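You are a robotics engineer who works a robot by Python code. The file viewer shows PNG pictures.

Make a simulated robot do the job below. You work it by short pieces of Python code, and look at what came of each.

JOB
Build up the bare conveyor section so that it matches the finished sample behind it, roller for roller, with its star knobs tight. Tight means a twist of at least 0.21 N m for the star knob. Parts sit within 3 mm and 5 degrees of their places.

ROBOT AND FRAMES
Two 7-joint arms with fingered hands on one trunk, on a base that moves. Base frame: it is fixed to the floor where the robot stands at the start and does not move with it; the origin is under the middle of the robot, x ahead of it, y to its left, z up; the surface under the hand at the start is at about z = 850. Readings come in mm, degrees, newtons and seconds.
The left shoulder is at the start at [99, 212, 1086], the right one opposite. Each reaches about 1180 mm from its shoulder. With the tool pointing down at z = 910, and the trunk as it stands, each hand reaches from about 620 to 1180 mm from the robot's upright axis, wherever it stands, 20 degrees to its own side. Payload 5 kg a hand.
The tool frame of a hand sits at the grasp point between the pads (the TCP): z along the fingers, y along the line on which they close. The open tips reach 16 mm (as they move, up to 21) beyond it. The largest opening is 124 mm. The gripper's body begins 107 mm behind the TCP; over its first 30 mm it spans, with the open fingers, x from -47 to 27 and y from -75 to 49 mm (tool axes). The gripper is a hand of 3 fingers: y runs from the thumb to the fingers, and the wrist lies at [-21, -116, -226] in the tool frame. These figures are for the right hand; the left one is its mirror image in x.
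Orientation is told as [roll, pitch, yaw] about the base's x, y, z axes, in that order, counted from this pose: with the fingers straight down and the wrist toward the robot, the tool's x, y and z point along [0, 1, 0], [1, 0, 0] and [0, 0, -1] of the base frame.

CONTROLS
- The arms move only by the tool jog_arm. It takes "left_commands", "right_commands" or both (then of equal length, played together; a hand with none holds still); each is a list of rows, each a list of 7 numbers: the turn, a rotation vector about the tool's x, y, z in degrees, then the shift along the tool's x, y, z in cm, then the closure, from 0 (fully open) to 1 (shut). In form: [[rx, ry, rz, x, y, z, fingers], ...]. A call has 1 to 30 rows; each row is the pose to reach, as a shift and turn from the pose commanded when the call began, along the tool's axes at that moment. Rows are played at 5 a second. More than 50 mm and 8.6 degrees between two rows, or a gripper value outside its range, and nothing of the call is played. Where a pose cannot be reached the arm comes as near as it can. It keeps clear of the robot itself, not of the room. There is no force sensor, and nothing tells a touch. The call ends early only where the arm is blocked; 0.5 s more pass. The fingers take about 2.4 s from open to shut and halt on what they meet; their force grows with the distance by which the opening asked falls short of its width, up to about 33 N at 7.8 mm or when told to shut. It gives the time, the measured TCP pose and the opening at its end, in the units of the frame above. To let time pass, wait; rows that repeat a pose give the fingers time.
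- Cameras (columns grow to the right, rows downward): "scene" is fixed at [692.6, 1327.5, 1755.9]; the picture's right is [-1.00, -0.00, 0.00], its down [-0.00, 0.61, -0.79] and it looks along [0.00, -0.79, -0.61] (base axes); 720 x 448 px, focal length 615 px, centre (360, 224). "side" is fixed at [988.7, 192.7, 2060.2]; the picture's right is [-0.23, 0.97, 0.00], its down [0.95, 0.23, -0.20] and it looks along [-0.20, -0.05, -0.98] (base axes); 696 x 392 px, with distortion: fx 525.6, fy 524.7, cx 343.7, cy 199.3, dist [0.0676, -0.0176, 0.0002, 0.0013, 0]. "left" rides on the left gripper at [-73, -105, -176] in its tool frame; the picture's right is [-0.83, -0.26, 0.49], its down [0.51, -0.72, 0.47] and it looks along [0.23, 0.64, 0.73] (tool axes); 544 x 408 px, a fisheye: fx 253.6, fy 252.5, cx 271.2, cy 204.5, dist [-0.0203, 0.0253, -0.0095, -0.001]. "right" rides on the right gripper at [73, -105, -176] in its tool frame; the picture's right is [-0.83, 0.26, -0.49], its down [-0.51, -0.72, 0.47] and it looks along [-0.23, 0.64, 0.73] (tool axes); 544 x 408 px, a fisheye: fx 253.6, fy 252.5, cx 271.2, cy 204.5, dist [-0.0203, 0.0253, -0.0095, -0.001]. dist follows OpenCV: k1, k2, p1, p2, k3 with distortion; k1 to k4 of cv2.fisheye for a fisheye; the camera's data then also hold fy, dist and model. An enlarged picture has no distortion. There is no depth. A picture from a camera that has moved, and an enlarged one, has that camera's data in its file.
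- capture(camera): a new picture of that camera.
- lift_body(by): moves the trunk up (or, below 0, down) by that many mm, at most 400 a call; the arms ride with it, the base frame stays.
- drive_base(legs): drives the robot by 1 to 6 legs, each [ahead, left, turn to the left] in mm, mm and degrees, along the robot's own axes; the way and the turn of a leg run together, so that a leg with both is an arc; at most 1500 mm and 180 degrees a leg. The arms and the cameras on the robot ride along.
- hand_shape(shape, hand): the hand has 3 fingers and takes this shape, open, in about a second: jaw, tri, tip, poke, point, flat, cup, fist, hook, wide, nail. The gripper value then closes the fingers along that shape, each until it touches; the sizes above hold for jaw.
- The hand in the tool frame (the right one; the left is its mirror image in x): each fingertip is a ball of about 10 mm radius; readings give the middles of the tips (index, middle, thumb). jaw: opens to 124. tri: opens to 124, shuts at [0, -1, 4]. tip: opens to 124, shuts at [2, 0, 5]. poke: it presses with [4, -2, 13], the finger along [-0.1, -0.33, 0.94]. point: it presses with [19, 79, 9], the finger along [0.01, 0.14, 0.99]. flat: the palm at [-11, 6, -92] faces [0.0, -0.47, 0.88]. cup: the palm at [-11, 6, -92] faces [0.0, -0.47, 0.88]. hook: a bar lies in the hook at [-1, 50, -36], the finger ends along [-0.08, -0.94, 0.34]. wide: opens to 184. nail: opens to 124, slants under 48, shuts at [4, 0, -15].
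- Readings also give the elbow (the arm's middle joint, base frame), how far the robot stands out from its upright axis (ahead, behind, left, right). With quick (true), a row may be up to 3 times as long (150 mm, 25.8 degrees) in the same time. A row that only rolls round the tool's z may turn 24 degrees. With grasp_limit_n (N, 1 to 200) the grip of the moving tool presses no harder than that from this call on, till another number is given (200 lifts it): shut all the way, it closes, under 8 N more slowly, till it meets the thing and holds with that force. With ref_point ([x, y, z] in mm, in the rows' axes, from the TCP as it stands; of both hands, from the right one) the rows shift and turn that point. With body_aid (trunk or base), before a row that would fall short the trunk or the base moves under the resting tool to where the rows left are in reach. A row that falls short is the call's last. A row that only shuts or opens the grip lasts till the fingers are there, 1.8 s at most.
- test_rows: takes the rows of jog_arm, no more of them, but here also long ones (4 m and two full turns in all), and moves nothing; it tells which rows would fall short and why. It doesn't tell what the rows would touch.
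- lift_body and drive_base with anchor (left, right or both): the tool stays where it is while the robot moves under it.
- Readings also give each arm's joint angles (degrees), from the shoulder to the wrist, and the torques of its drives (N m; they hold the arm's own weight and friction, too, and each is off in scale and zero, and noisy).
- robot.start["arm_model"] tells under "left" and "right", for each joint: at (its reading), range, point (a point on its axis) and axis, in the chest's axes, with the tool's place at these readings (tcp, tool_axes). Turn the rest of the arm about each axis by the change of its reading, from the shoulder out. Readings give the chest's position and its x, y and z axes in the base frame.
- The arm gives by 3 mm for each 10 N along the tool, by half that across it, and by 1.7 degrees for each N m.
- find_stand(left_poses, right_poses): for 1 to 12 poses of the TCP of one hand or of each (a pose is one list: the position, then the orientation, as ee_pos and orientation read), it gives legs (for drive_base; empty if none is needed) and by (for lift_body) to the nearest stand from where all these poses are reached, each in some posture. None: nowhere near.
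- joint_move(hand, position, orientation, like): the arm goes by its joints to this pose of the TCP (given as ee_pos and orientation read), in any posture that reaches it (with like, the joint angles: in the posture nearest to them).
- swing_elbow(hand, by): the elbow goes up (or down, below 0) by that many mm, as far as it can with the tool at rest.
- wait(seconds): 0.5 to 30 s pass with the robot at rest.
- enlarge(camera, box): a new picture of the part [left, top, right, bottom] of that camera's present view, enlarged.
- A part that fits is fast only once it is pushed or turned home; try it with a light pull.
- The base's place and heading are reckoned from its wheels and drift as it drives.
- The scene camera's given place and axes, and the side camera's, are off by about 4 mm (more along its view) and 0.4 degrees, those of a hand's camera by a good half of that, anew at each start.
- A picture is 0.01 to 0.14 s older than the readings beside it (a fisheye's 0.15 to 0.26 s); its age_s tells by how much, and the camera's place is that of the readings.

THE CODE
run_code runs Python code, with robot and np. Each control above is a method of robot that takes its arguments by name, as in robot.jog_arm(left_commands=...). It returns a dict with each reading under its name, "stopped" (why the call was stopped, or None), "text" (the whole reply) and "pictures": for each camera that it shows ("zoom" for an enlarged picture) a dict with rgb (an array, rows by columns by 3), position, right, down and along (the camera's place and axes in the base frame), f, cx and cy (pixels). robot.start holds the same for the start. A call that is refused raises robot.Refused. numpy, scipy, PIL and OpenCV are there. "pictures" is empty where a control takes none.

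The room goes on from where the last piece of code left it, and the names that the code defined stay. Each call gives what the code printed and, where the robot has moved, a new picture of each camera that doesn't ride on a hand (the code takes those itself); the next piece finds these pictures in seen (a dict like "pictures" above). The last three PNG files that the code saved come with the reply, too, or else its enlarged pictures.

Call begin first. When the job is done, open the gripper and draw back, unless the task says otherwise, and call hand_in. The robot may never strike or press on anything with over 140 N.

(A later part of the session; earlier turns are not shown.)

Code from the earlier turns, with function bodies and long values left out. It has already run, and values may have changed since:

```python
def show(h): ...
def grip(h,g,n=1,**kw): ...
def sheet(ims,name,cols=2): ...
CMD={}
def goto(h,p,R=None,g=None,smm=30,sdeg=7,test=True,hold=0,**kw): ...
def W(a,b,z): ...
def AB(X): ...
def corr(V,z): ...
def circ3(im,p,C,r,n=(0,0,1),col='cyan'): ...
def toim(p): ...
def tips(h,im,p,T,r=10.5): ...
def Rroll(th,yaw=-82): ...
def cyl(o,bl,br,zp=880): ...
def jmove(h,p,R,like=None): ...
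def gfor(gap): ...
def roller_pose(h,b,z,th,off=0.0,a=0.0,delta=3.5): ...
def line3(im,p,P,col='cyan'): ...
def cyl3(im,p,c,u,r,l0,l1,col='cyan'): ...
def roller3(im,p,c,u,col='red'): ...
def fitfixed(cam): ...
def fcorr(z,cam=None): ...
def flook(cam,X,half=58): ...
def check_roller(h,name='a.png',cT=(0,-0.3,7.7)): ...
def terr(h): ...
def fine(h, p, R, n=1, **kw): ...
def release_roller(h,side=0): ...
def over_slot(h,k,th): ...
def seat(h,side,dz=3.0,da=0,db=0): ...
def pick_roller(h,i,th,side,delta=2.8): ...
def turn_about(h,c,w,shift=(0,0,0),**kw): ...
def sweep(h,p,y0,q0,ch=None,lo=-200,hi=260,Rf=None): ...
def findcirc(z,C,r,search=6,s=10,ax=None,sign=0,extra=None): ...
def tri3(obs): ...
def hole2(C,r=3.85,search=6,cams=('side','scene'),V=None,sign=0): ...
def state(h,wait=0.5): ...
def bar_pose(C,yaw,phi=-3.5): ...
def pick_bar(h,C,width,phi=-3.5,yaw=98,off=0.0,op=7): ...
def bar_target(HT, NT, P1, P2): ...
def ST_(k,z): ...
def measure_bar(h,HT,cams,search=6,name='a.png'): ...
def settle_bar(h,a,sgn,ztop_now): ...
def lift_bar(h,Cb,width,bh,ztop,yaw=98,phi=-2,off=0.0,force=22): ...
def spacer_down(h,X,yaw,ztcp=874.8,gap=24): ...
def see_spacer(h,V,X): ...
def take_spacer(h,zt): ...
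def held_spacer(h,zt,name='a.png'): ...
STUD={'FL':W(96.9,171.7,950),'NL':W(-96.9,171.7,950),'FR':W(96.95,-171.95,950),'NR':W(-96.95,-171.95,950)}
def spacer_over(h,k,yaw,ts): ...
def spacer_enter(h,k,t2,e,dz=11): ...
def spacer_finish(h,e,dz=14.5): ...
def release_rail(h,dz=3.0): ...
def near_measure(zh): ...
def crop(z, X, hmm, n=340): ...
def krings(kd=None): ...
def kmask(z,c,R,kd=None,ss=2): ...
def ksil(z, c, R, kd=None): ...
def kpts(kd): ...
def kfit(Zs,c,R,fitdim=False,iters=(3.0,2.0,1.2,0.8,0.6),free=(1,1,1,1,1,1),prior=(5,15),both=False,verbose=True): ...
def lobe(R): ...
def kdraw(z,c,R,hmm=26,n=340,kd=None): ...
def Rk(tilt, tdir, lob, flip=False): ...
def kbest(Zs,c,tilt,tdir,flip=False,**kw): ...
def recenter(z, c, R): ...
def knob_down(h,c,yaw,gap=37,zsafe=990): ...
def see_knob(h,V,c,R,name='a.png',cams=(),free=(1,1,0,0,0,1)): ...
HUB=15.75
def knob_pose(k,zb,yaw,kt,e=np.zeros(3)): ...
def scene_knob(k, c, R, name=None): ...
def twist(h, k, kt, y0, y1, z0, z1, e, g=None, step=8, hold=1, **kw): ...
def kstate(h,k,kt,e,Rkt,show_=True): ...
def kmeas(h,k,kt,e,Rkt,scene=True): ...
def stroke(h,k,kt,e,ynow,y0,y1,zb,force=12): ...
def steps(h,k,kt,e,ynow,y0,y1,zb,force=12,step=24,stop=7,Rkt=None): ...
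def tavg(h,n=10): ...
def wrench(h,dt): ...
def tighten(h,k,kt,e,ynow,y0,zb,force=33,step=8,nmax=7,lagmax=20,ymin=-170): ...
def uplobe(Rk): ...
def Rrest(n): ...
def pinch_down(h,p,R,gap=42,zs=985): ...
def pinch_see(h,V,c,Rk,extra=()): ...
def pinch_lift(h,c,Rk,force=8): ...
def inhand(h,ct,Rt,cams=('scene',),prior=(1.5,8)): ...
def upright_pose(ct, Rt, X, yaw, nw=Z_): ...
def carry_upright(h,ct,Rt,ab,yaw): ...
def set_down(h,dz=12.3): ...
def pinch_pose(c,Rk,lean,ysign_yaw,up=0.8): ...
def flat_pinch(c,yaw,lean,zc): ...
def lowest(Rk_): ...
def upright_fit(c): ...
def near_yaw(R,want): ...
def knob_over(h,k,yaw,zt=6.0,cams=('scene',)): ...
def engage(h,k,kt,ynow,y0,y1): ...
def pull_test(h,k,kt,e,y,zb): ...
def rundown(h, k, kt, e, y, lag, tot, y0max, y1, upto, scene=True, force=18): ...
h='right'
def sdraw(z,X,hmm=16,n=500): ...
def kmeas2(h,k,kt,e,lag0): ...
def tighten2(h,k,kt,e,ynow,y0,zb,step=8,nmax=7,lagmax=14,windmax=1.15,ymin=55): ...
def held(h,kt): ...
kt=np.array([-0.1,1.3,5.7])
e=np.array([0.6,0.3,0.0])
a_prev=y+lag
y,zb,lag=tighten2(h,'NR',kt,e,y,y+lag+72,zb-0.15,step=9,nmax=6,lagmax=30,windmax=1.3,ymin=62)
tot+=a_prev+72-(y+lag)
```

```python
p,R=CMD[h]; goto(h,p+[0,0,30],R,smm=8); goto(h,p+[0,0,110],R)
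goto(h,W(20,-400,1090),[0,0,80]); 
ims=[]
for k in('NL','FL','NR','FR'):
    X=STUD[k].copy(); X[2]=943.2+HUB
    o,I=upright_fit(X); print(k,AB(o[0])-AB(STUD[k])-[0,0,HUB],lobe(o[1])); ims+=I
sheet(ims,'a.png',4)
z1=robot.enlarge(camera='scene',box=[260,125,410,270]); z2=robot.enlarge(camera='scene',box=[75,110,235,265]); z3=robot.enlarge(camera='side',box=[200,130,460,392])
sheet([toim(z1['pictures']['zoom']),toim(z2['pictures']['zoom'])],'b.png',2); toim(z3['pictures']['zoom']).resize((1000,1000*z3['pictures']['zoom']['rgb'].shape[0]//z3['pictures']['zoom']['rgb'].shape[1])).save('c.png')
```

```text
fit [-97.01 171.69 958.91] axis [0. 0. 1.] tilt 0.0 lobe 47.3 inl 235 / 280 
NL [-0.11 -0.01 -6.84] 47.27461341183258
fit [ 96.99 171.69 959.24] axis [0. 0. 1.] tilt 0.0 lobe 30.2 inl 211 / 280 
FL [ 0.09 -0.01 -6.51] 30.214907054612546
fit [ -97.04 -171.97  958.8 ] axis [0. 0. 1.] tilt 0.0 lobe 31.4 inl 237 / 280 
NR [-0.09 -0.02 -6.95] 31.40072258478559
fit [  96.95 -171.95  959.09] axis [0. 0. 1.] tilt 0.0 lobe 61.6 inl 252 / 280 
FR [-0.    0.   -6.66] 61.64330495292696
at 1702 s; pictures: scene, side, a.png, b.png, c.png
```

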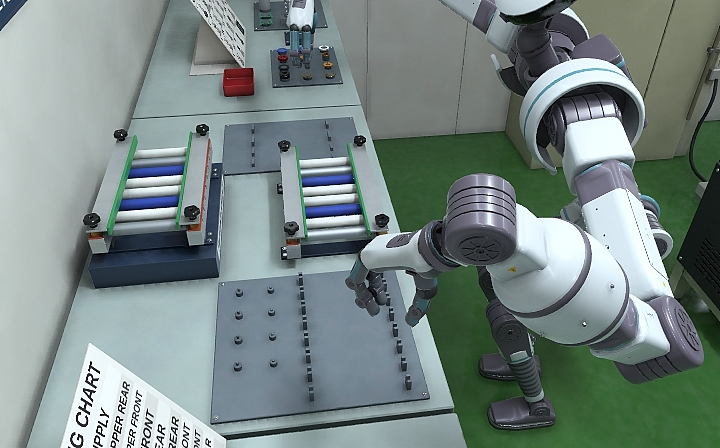

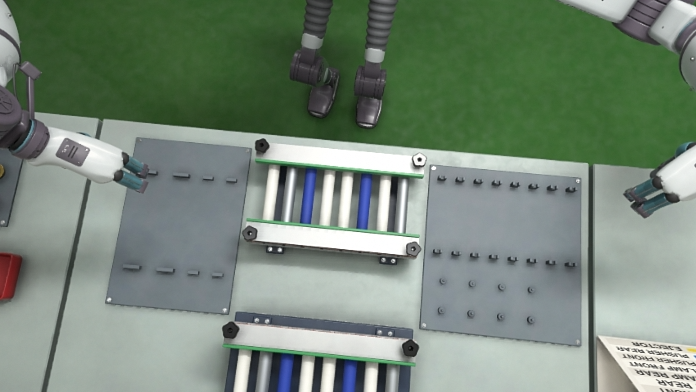

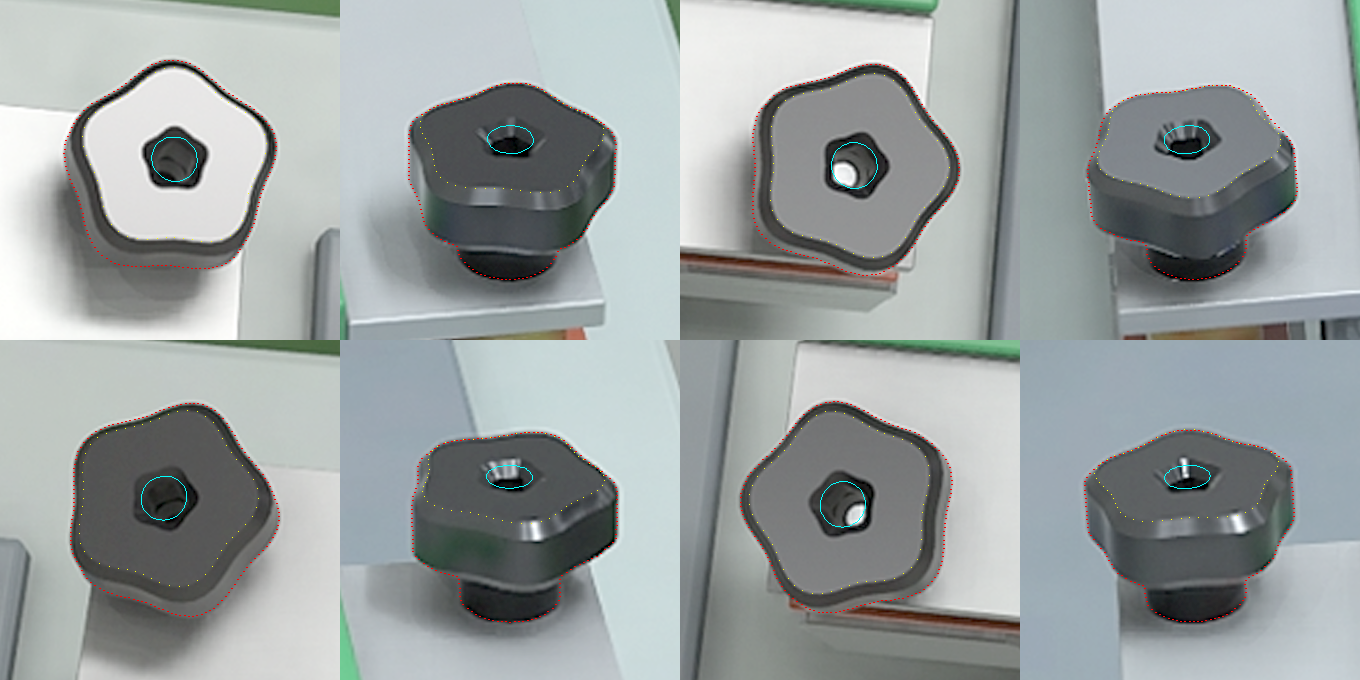

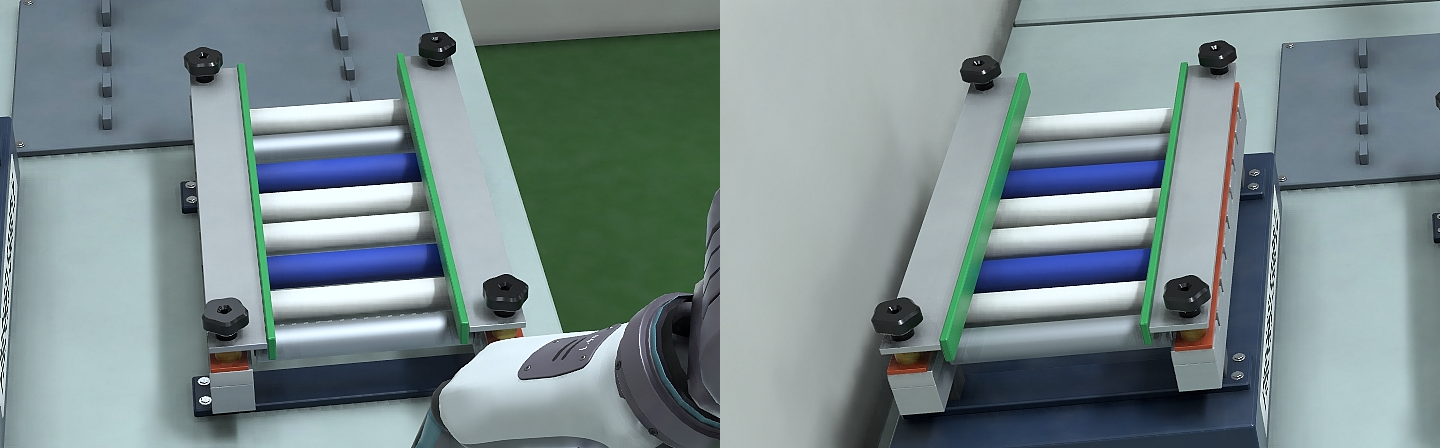

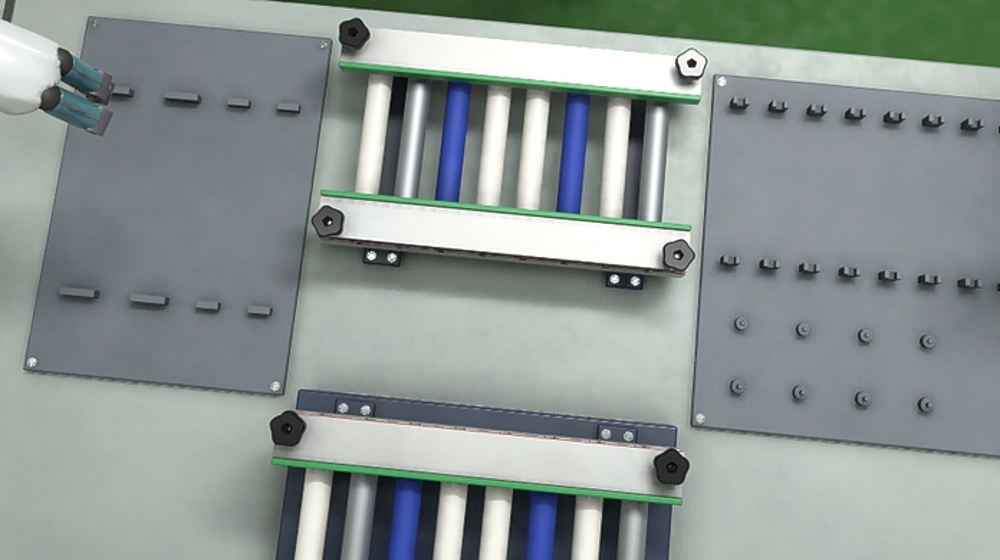

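```python
def recheck(h,k,lobe_yaw,kt,e,turn=13):
    zb=943.1; p,R=knob_pose(k,zb,lobe_yaw,kt,e)
    goto(h,[p[0],p[1],1040],R,g=gfor(39)); goto(h,p+[0,0,30],R,hold=1)
    V=state(h); e=V['T'][0]-CMD[h][0]; print('tracking',e); e=np.clip(e,-1.5,1.5); p,R=knob_pose(k,zb,lobe_yaw,kt,e)
    goto(h,p,R,smm=5,hold=1); lag0,w,gap,I0=kmeas2(h,k,kt,e,-4); y=lobe_yaw
    if abs(lag0)>5: sheet([I0],'a.png'); raise RuntimeError('knob not as expected')
    grip(h,1.0,3,grasp_limit_n=33); twist(h,k,kt,y,y-turn,zb,zb,e,step=4.5); y-=turn
    m1,_,_=tavg(h,6); lag,w,gap,I1=kmeas2(h,k,kt,e,6); grip(h,gfor(38),1); m0,_,_=tavg(h,8)
    print('wrench',wrench(h,m1-m0),(m1-m0)[6]); lag,w,gap,I2=kmeas2(h,k,kt,e,6); print('knob from',lobe_yaw+lag0,'to',y+lag)
    p,R=CMD[h]; goto(h,p+[0,0,30],R,smm=8); goto(h,p+[0,0,90],R); sheet([I0,I1,I2],'a.png',3)
goto('left',[640,480,1100],[0,0,-70])
recheck('left','NL',47.3-144,np.array([0.1,1.3,5.6]),np.zeros(3))
```

```text
tracking [-0.6   0.21 -0.83]
yaw -96.7 dev [-0.12 -0.82  0.37] [-0.06  0.28  0.  ] lag -0.5 gap 38.3 [-3.27, 0.96, 0.0, -0.07]
yaw -108.8 dev [ 0.89 -0.6   0.6 ] [-0.26  0.21  0.89] lag 10.5 gap 20.0 [-2.35, 0.82, -0.62, -0.43]
wrench (array([-1.2 ,  0.24, -0.48,  0.03, -0.08, -0.35]), np.float64(0.09966943246967605)) -0.265
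yaw -109.8 dev [ 0.97 -0.85  0.47] [-0.22  0.22 -0.09] lag 12.7 gap 37.8 [-3.51, 1.09, -0.26, 0.01]
knob from -97.16962130434332 to -97.04571205535429
at 1725 s; pictures: scene, side, a.png
```

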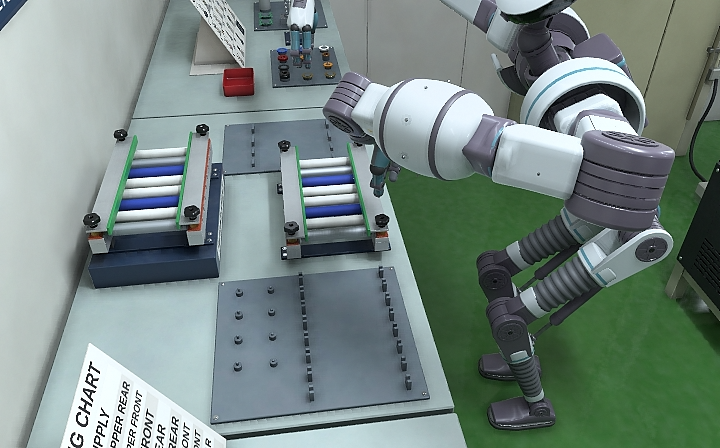

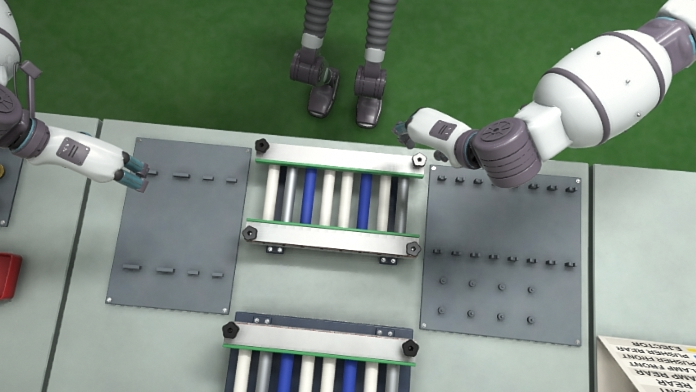

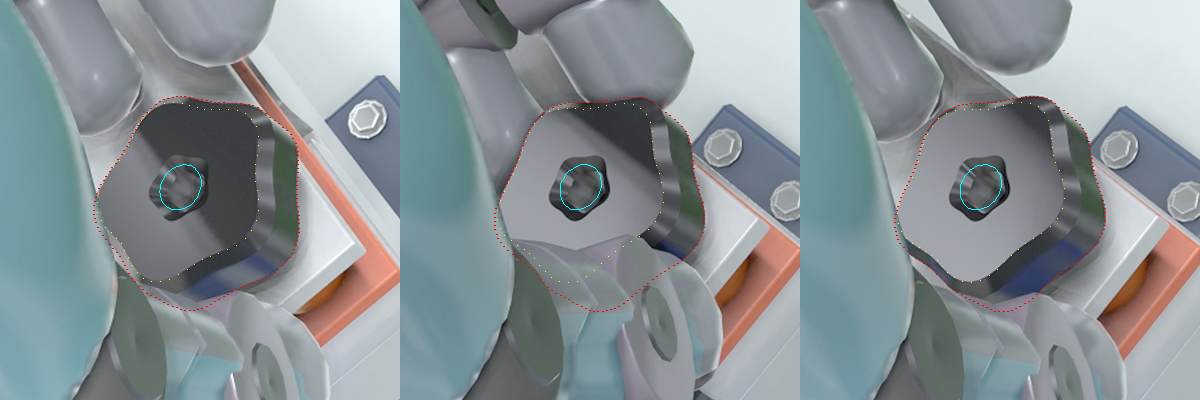

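```python
p,R=CMD['left']; goto('left',[760,290,1060],[0,0,-70])
recheck('left','FL',30.2-72,np.array([0.1,1.3,5.6]),np.zeros(3))
```

```text
tracking [-0.8   0.02  0.3 ]
yaw -41.9 dev [ 1.69 -0.6  -0.68] [-0.14 -0.   -0.11] lag -0.0 gap 38.6 [-6.04, 0.28, 0.7, -0.09]
yaw -53.6 dev [ 1.76  0.26 -0.91] [-0.1  -0.17  1.23] lag 11.6 gap 19.3 [-4.54, 0.58, 0.27, -0.41]
wrench (array([-1.91, -1.82,  1.68,  0.05, -0.03, -0.39]), np.float64(0.11355283619333661)) -0.19791666666666669
yaw -54.6 dev [ 0.47  0.68 -0.42] [-0.1  -0.14  0.25] lag 12.5 gap 38.5 [-5.34, 0.5, 0.47, -0.06]
knob from -41.81450047591095 to -42.2803131111756
at 1746 s; pictures: scene, side, a.png
```

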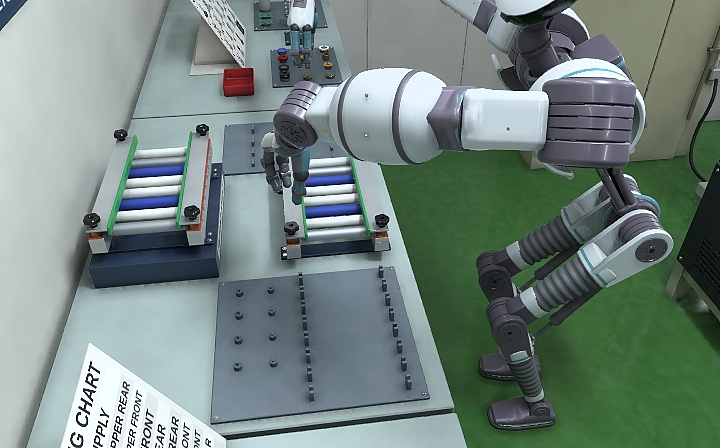

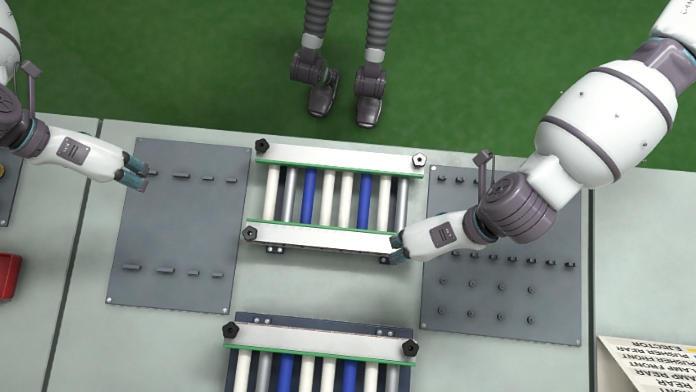

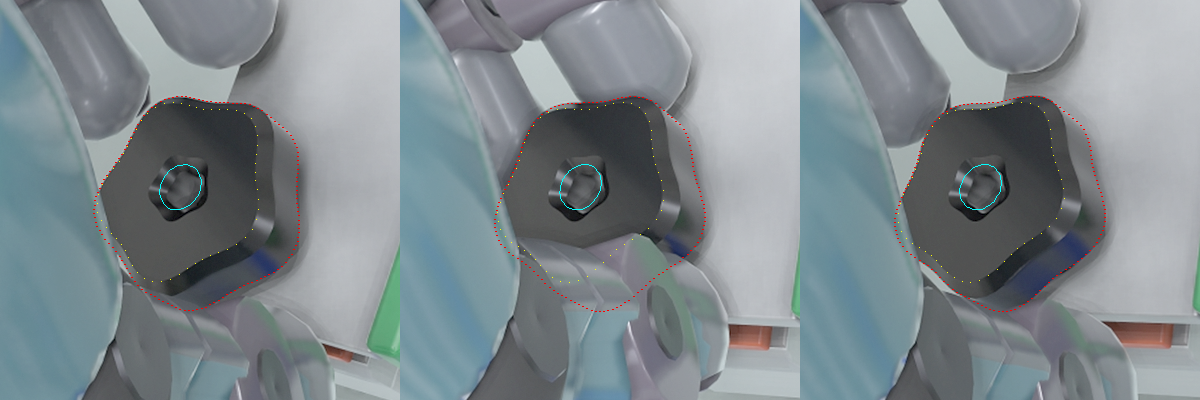

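```python
goto('left',[740,420,1110],[0,0,-45]); goto('left',[620,600,1150],[0,0,-20],g=0.0); grip('left',0.0,2)
goto('right',W(0,-420,1150),[0,0,60],g=0.0); grip('right',0.0,2)
show('left'); show('right')
ims=[]
for k in('NL','FL','NR','FR'):
    X=STUD[k].copy(); X[2]=943.2+HUB
    o,I=upright_fit(X)
P=robot.start['pictures']; sheet([toim(P['scene']),toim(robot.capture(camera='scene')['pictures']['scene']),toim(P['side']),toim(robot.capture(camera='side')['pictures']['side'])],'a.png',2)
z1=robot.enlarge(camera='scene',box=[270,205,400,270]); z2=robot.enlarge(camera='scene',box=[80,195,220,265])
sheet([toim(z1['pictures']['zoom']),toim(z2['pictures']['zoom'])],'b.png',2)
```

```text
left [619.1, 600.2, 1150.9] [0.0, 0.0, -20.0] gap 117.5 q [80.3, 122.3, -39.1, 112.1, 128.4, -59.0, -23.4] t 1752.1
right [821.3, -295.8, 1151.6] [-0.2, 0.1, 60.1] gap 119.0 q [146.1, 67.8, -91.2, 104.3, 117.1, -72.8, -21.5] t 1752.1
fit [-97.05 171.72 958.75] axis [0. 0. 1.] tilt 0.0 lobe 46.9 inl 184 / 280 
fit [ 97.   171.74 959.17] axis [0. 0. 1.] tilt 0.0 lobe 30.0 inl 219 / 280 
fit [ -97.03 -171.97  958.83] axis [0. 0. 1.] tilt 0.0 lobe 31.6 inl 230 / 280 
fit [  96.92 -171.95  959.08] axis [0. 0. 1.] tilt 0.0 lobe 61.8 inl 258 / 280
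at 1762 s; pictures: scene, side, a.png, b.png
```

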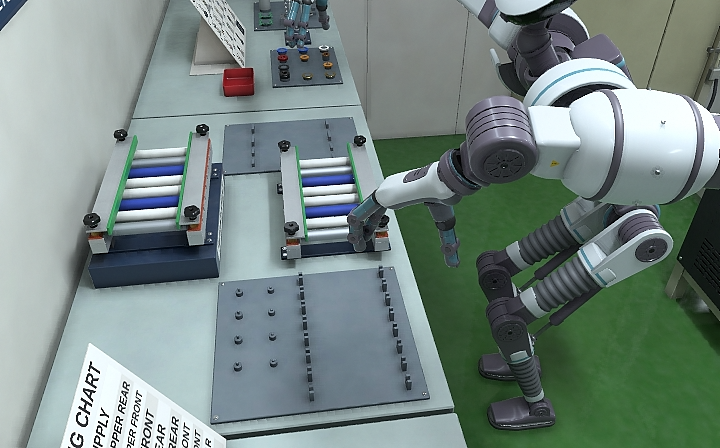

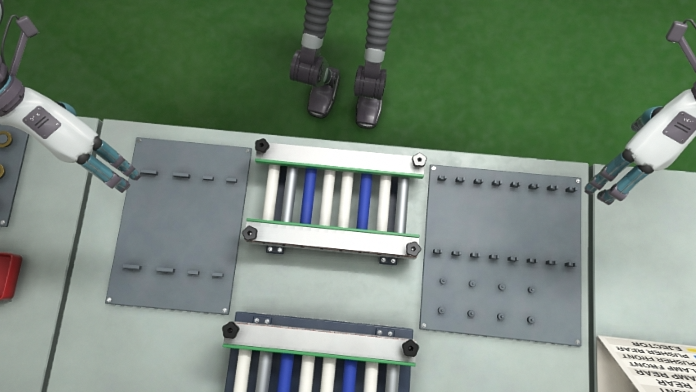

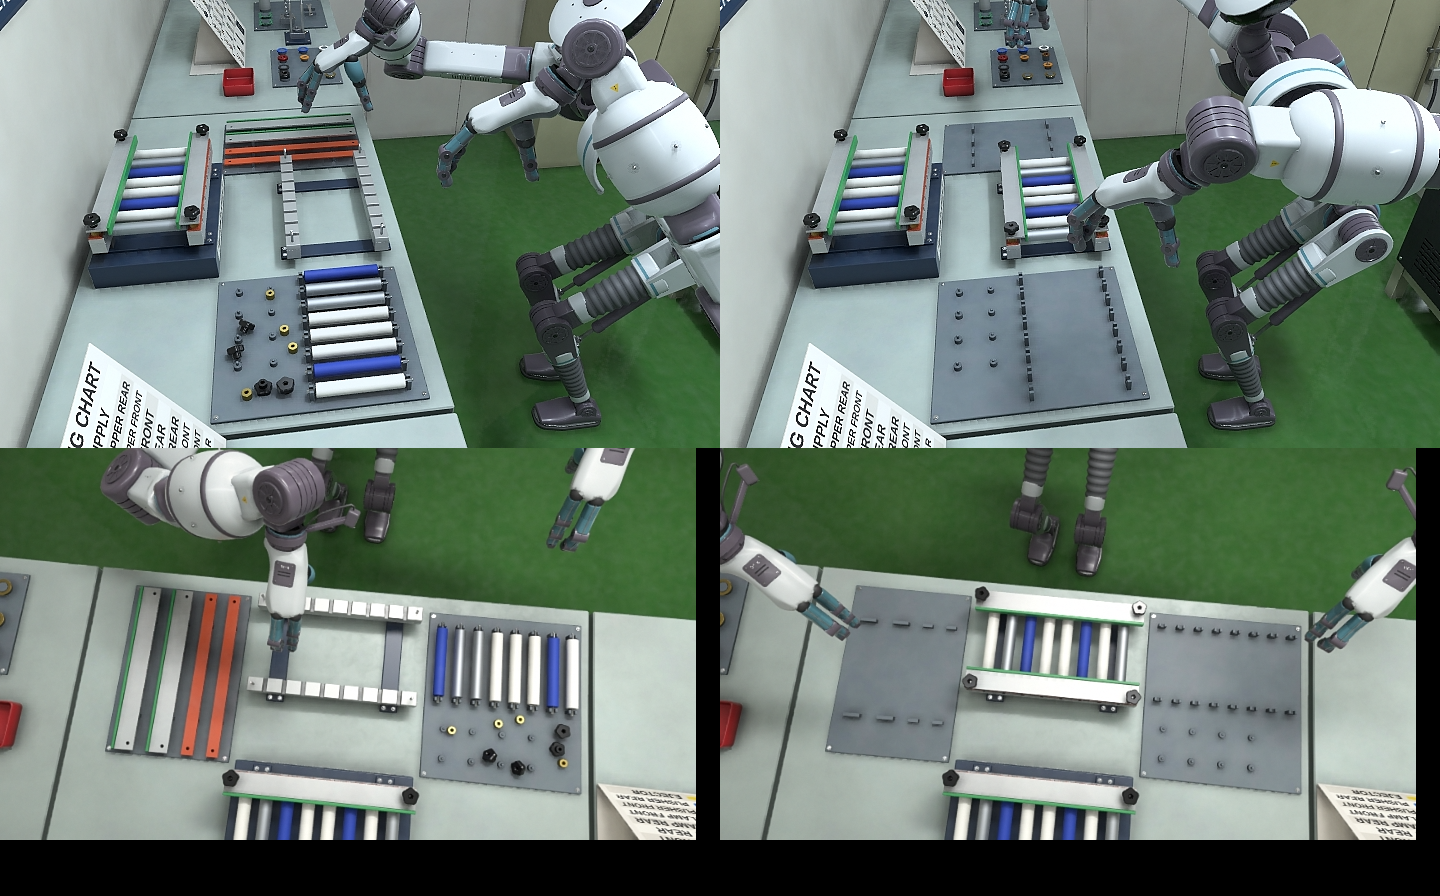

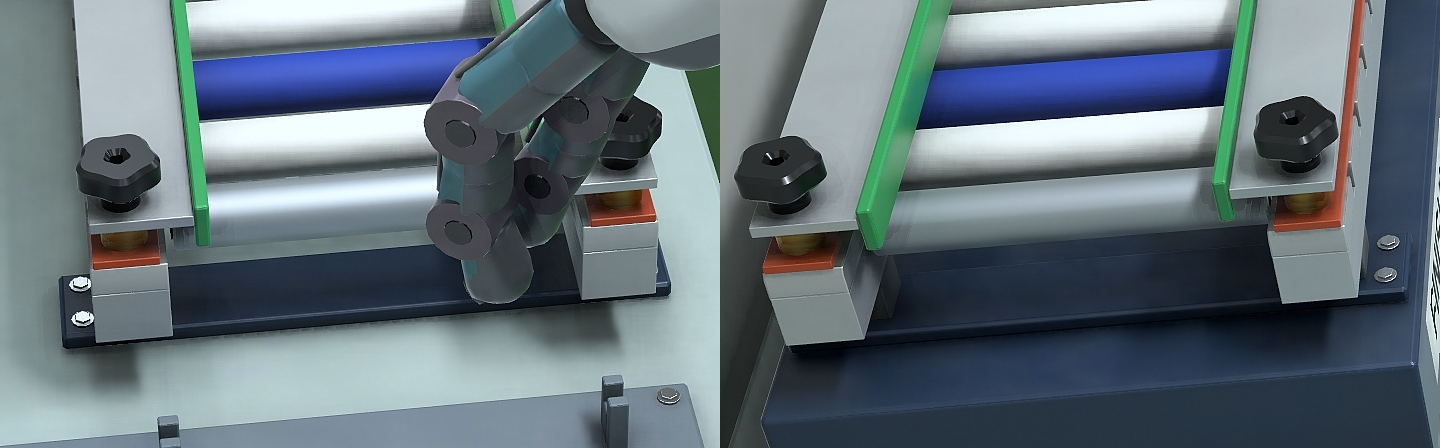

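Request:
hand_in()

```text
Handed in.
```

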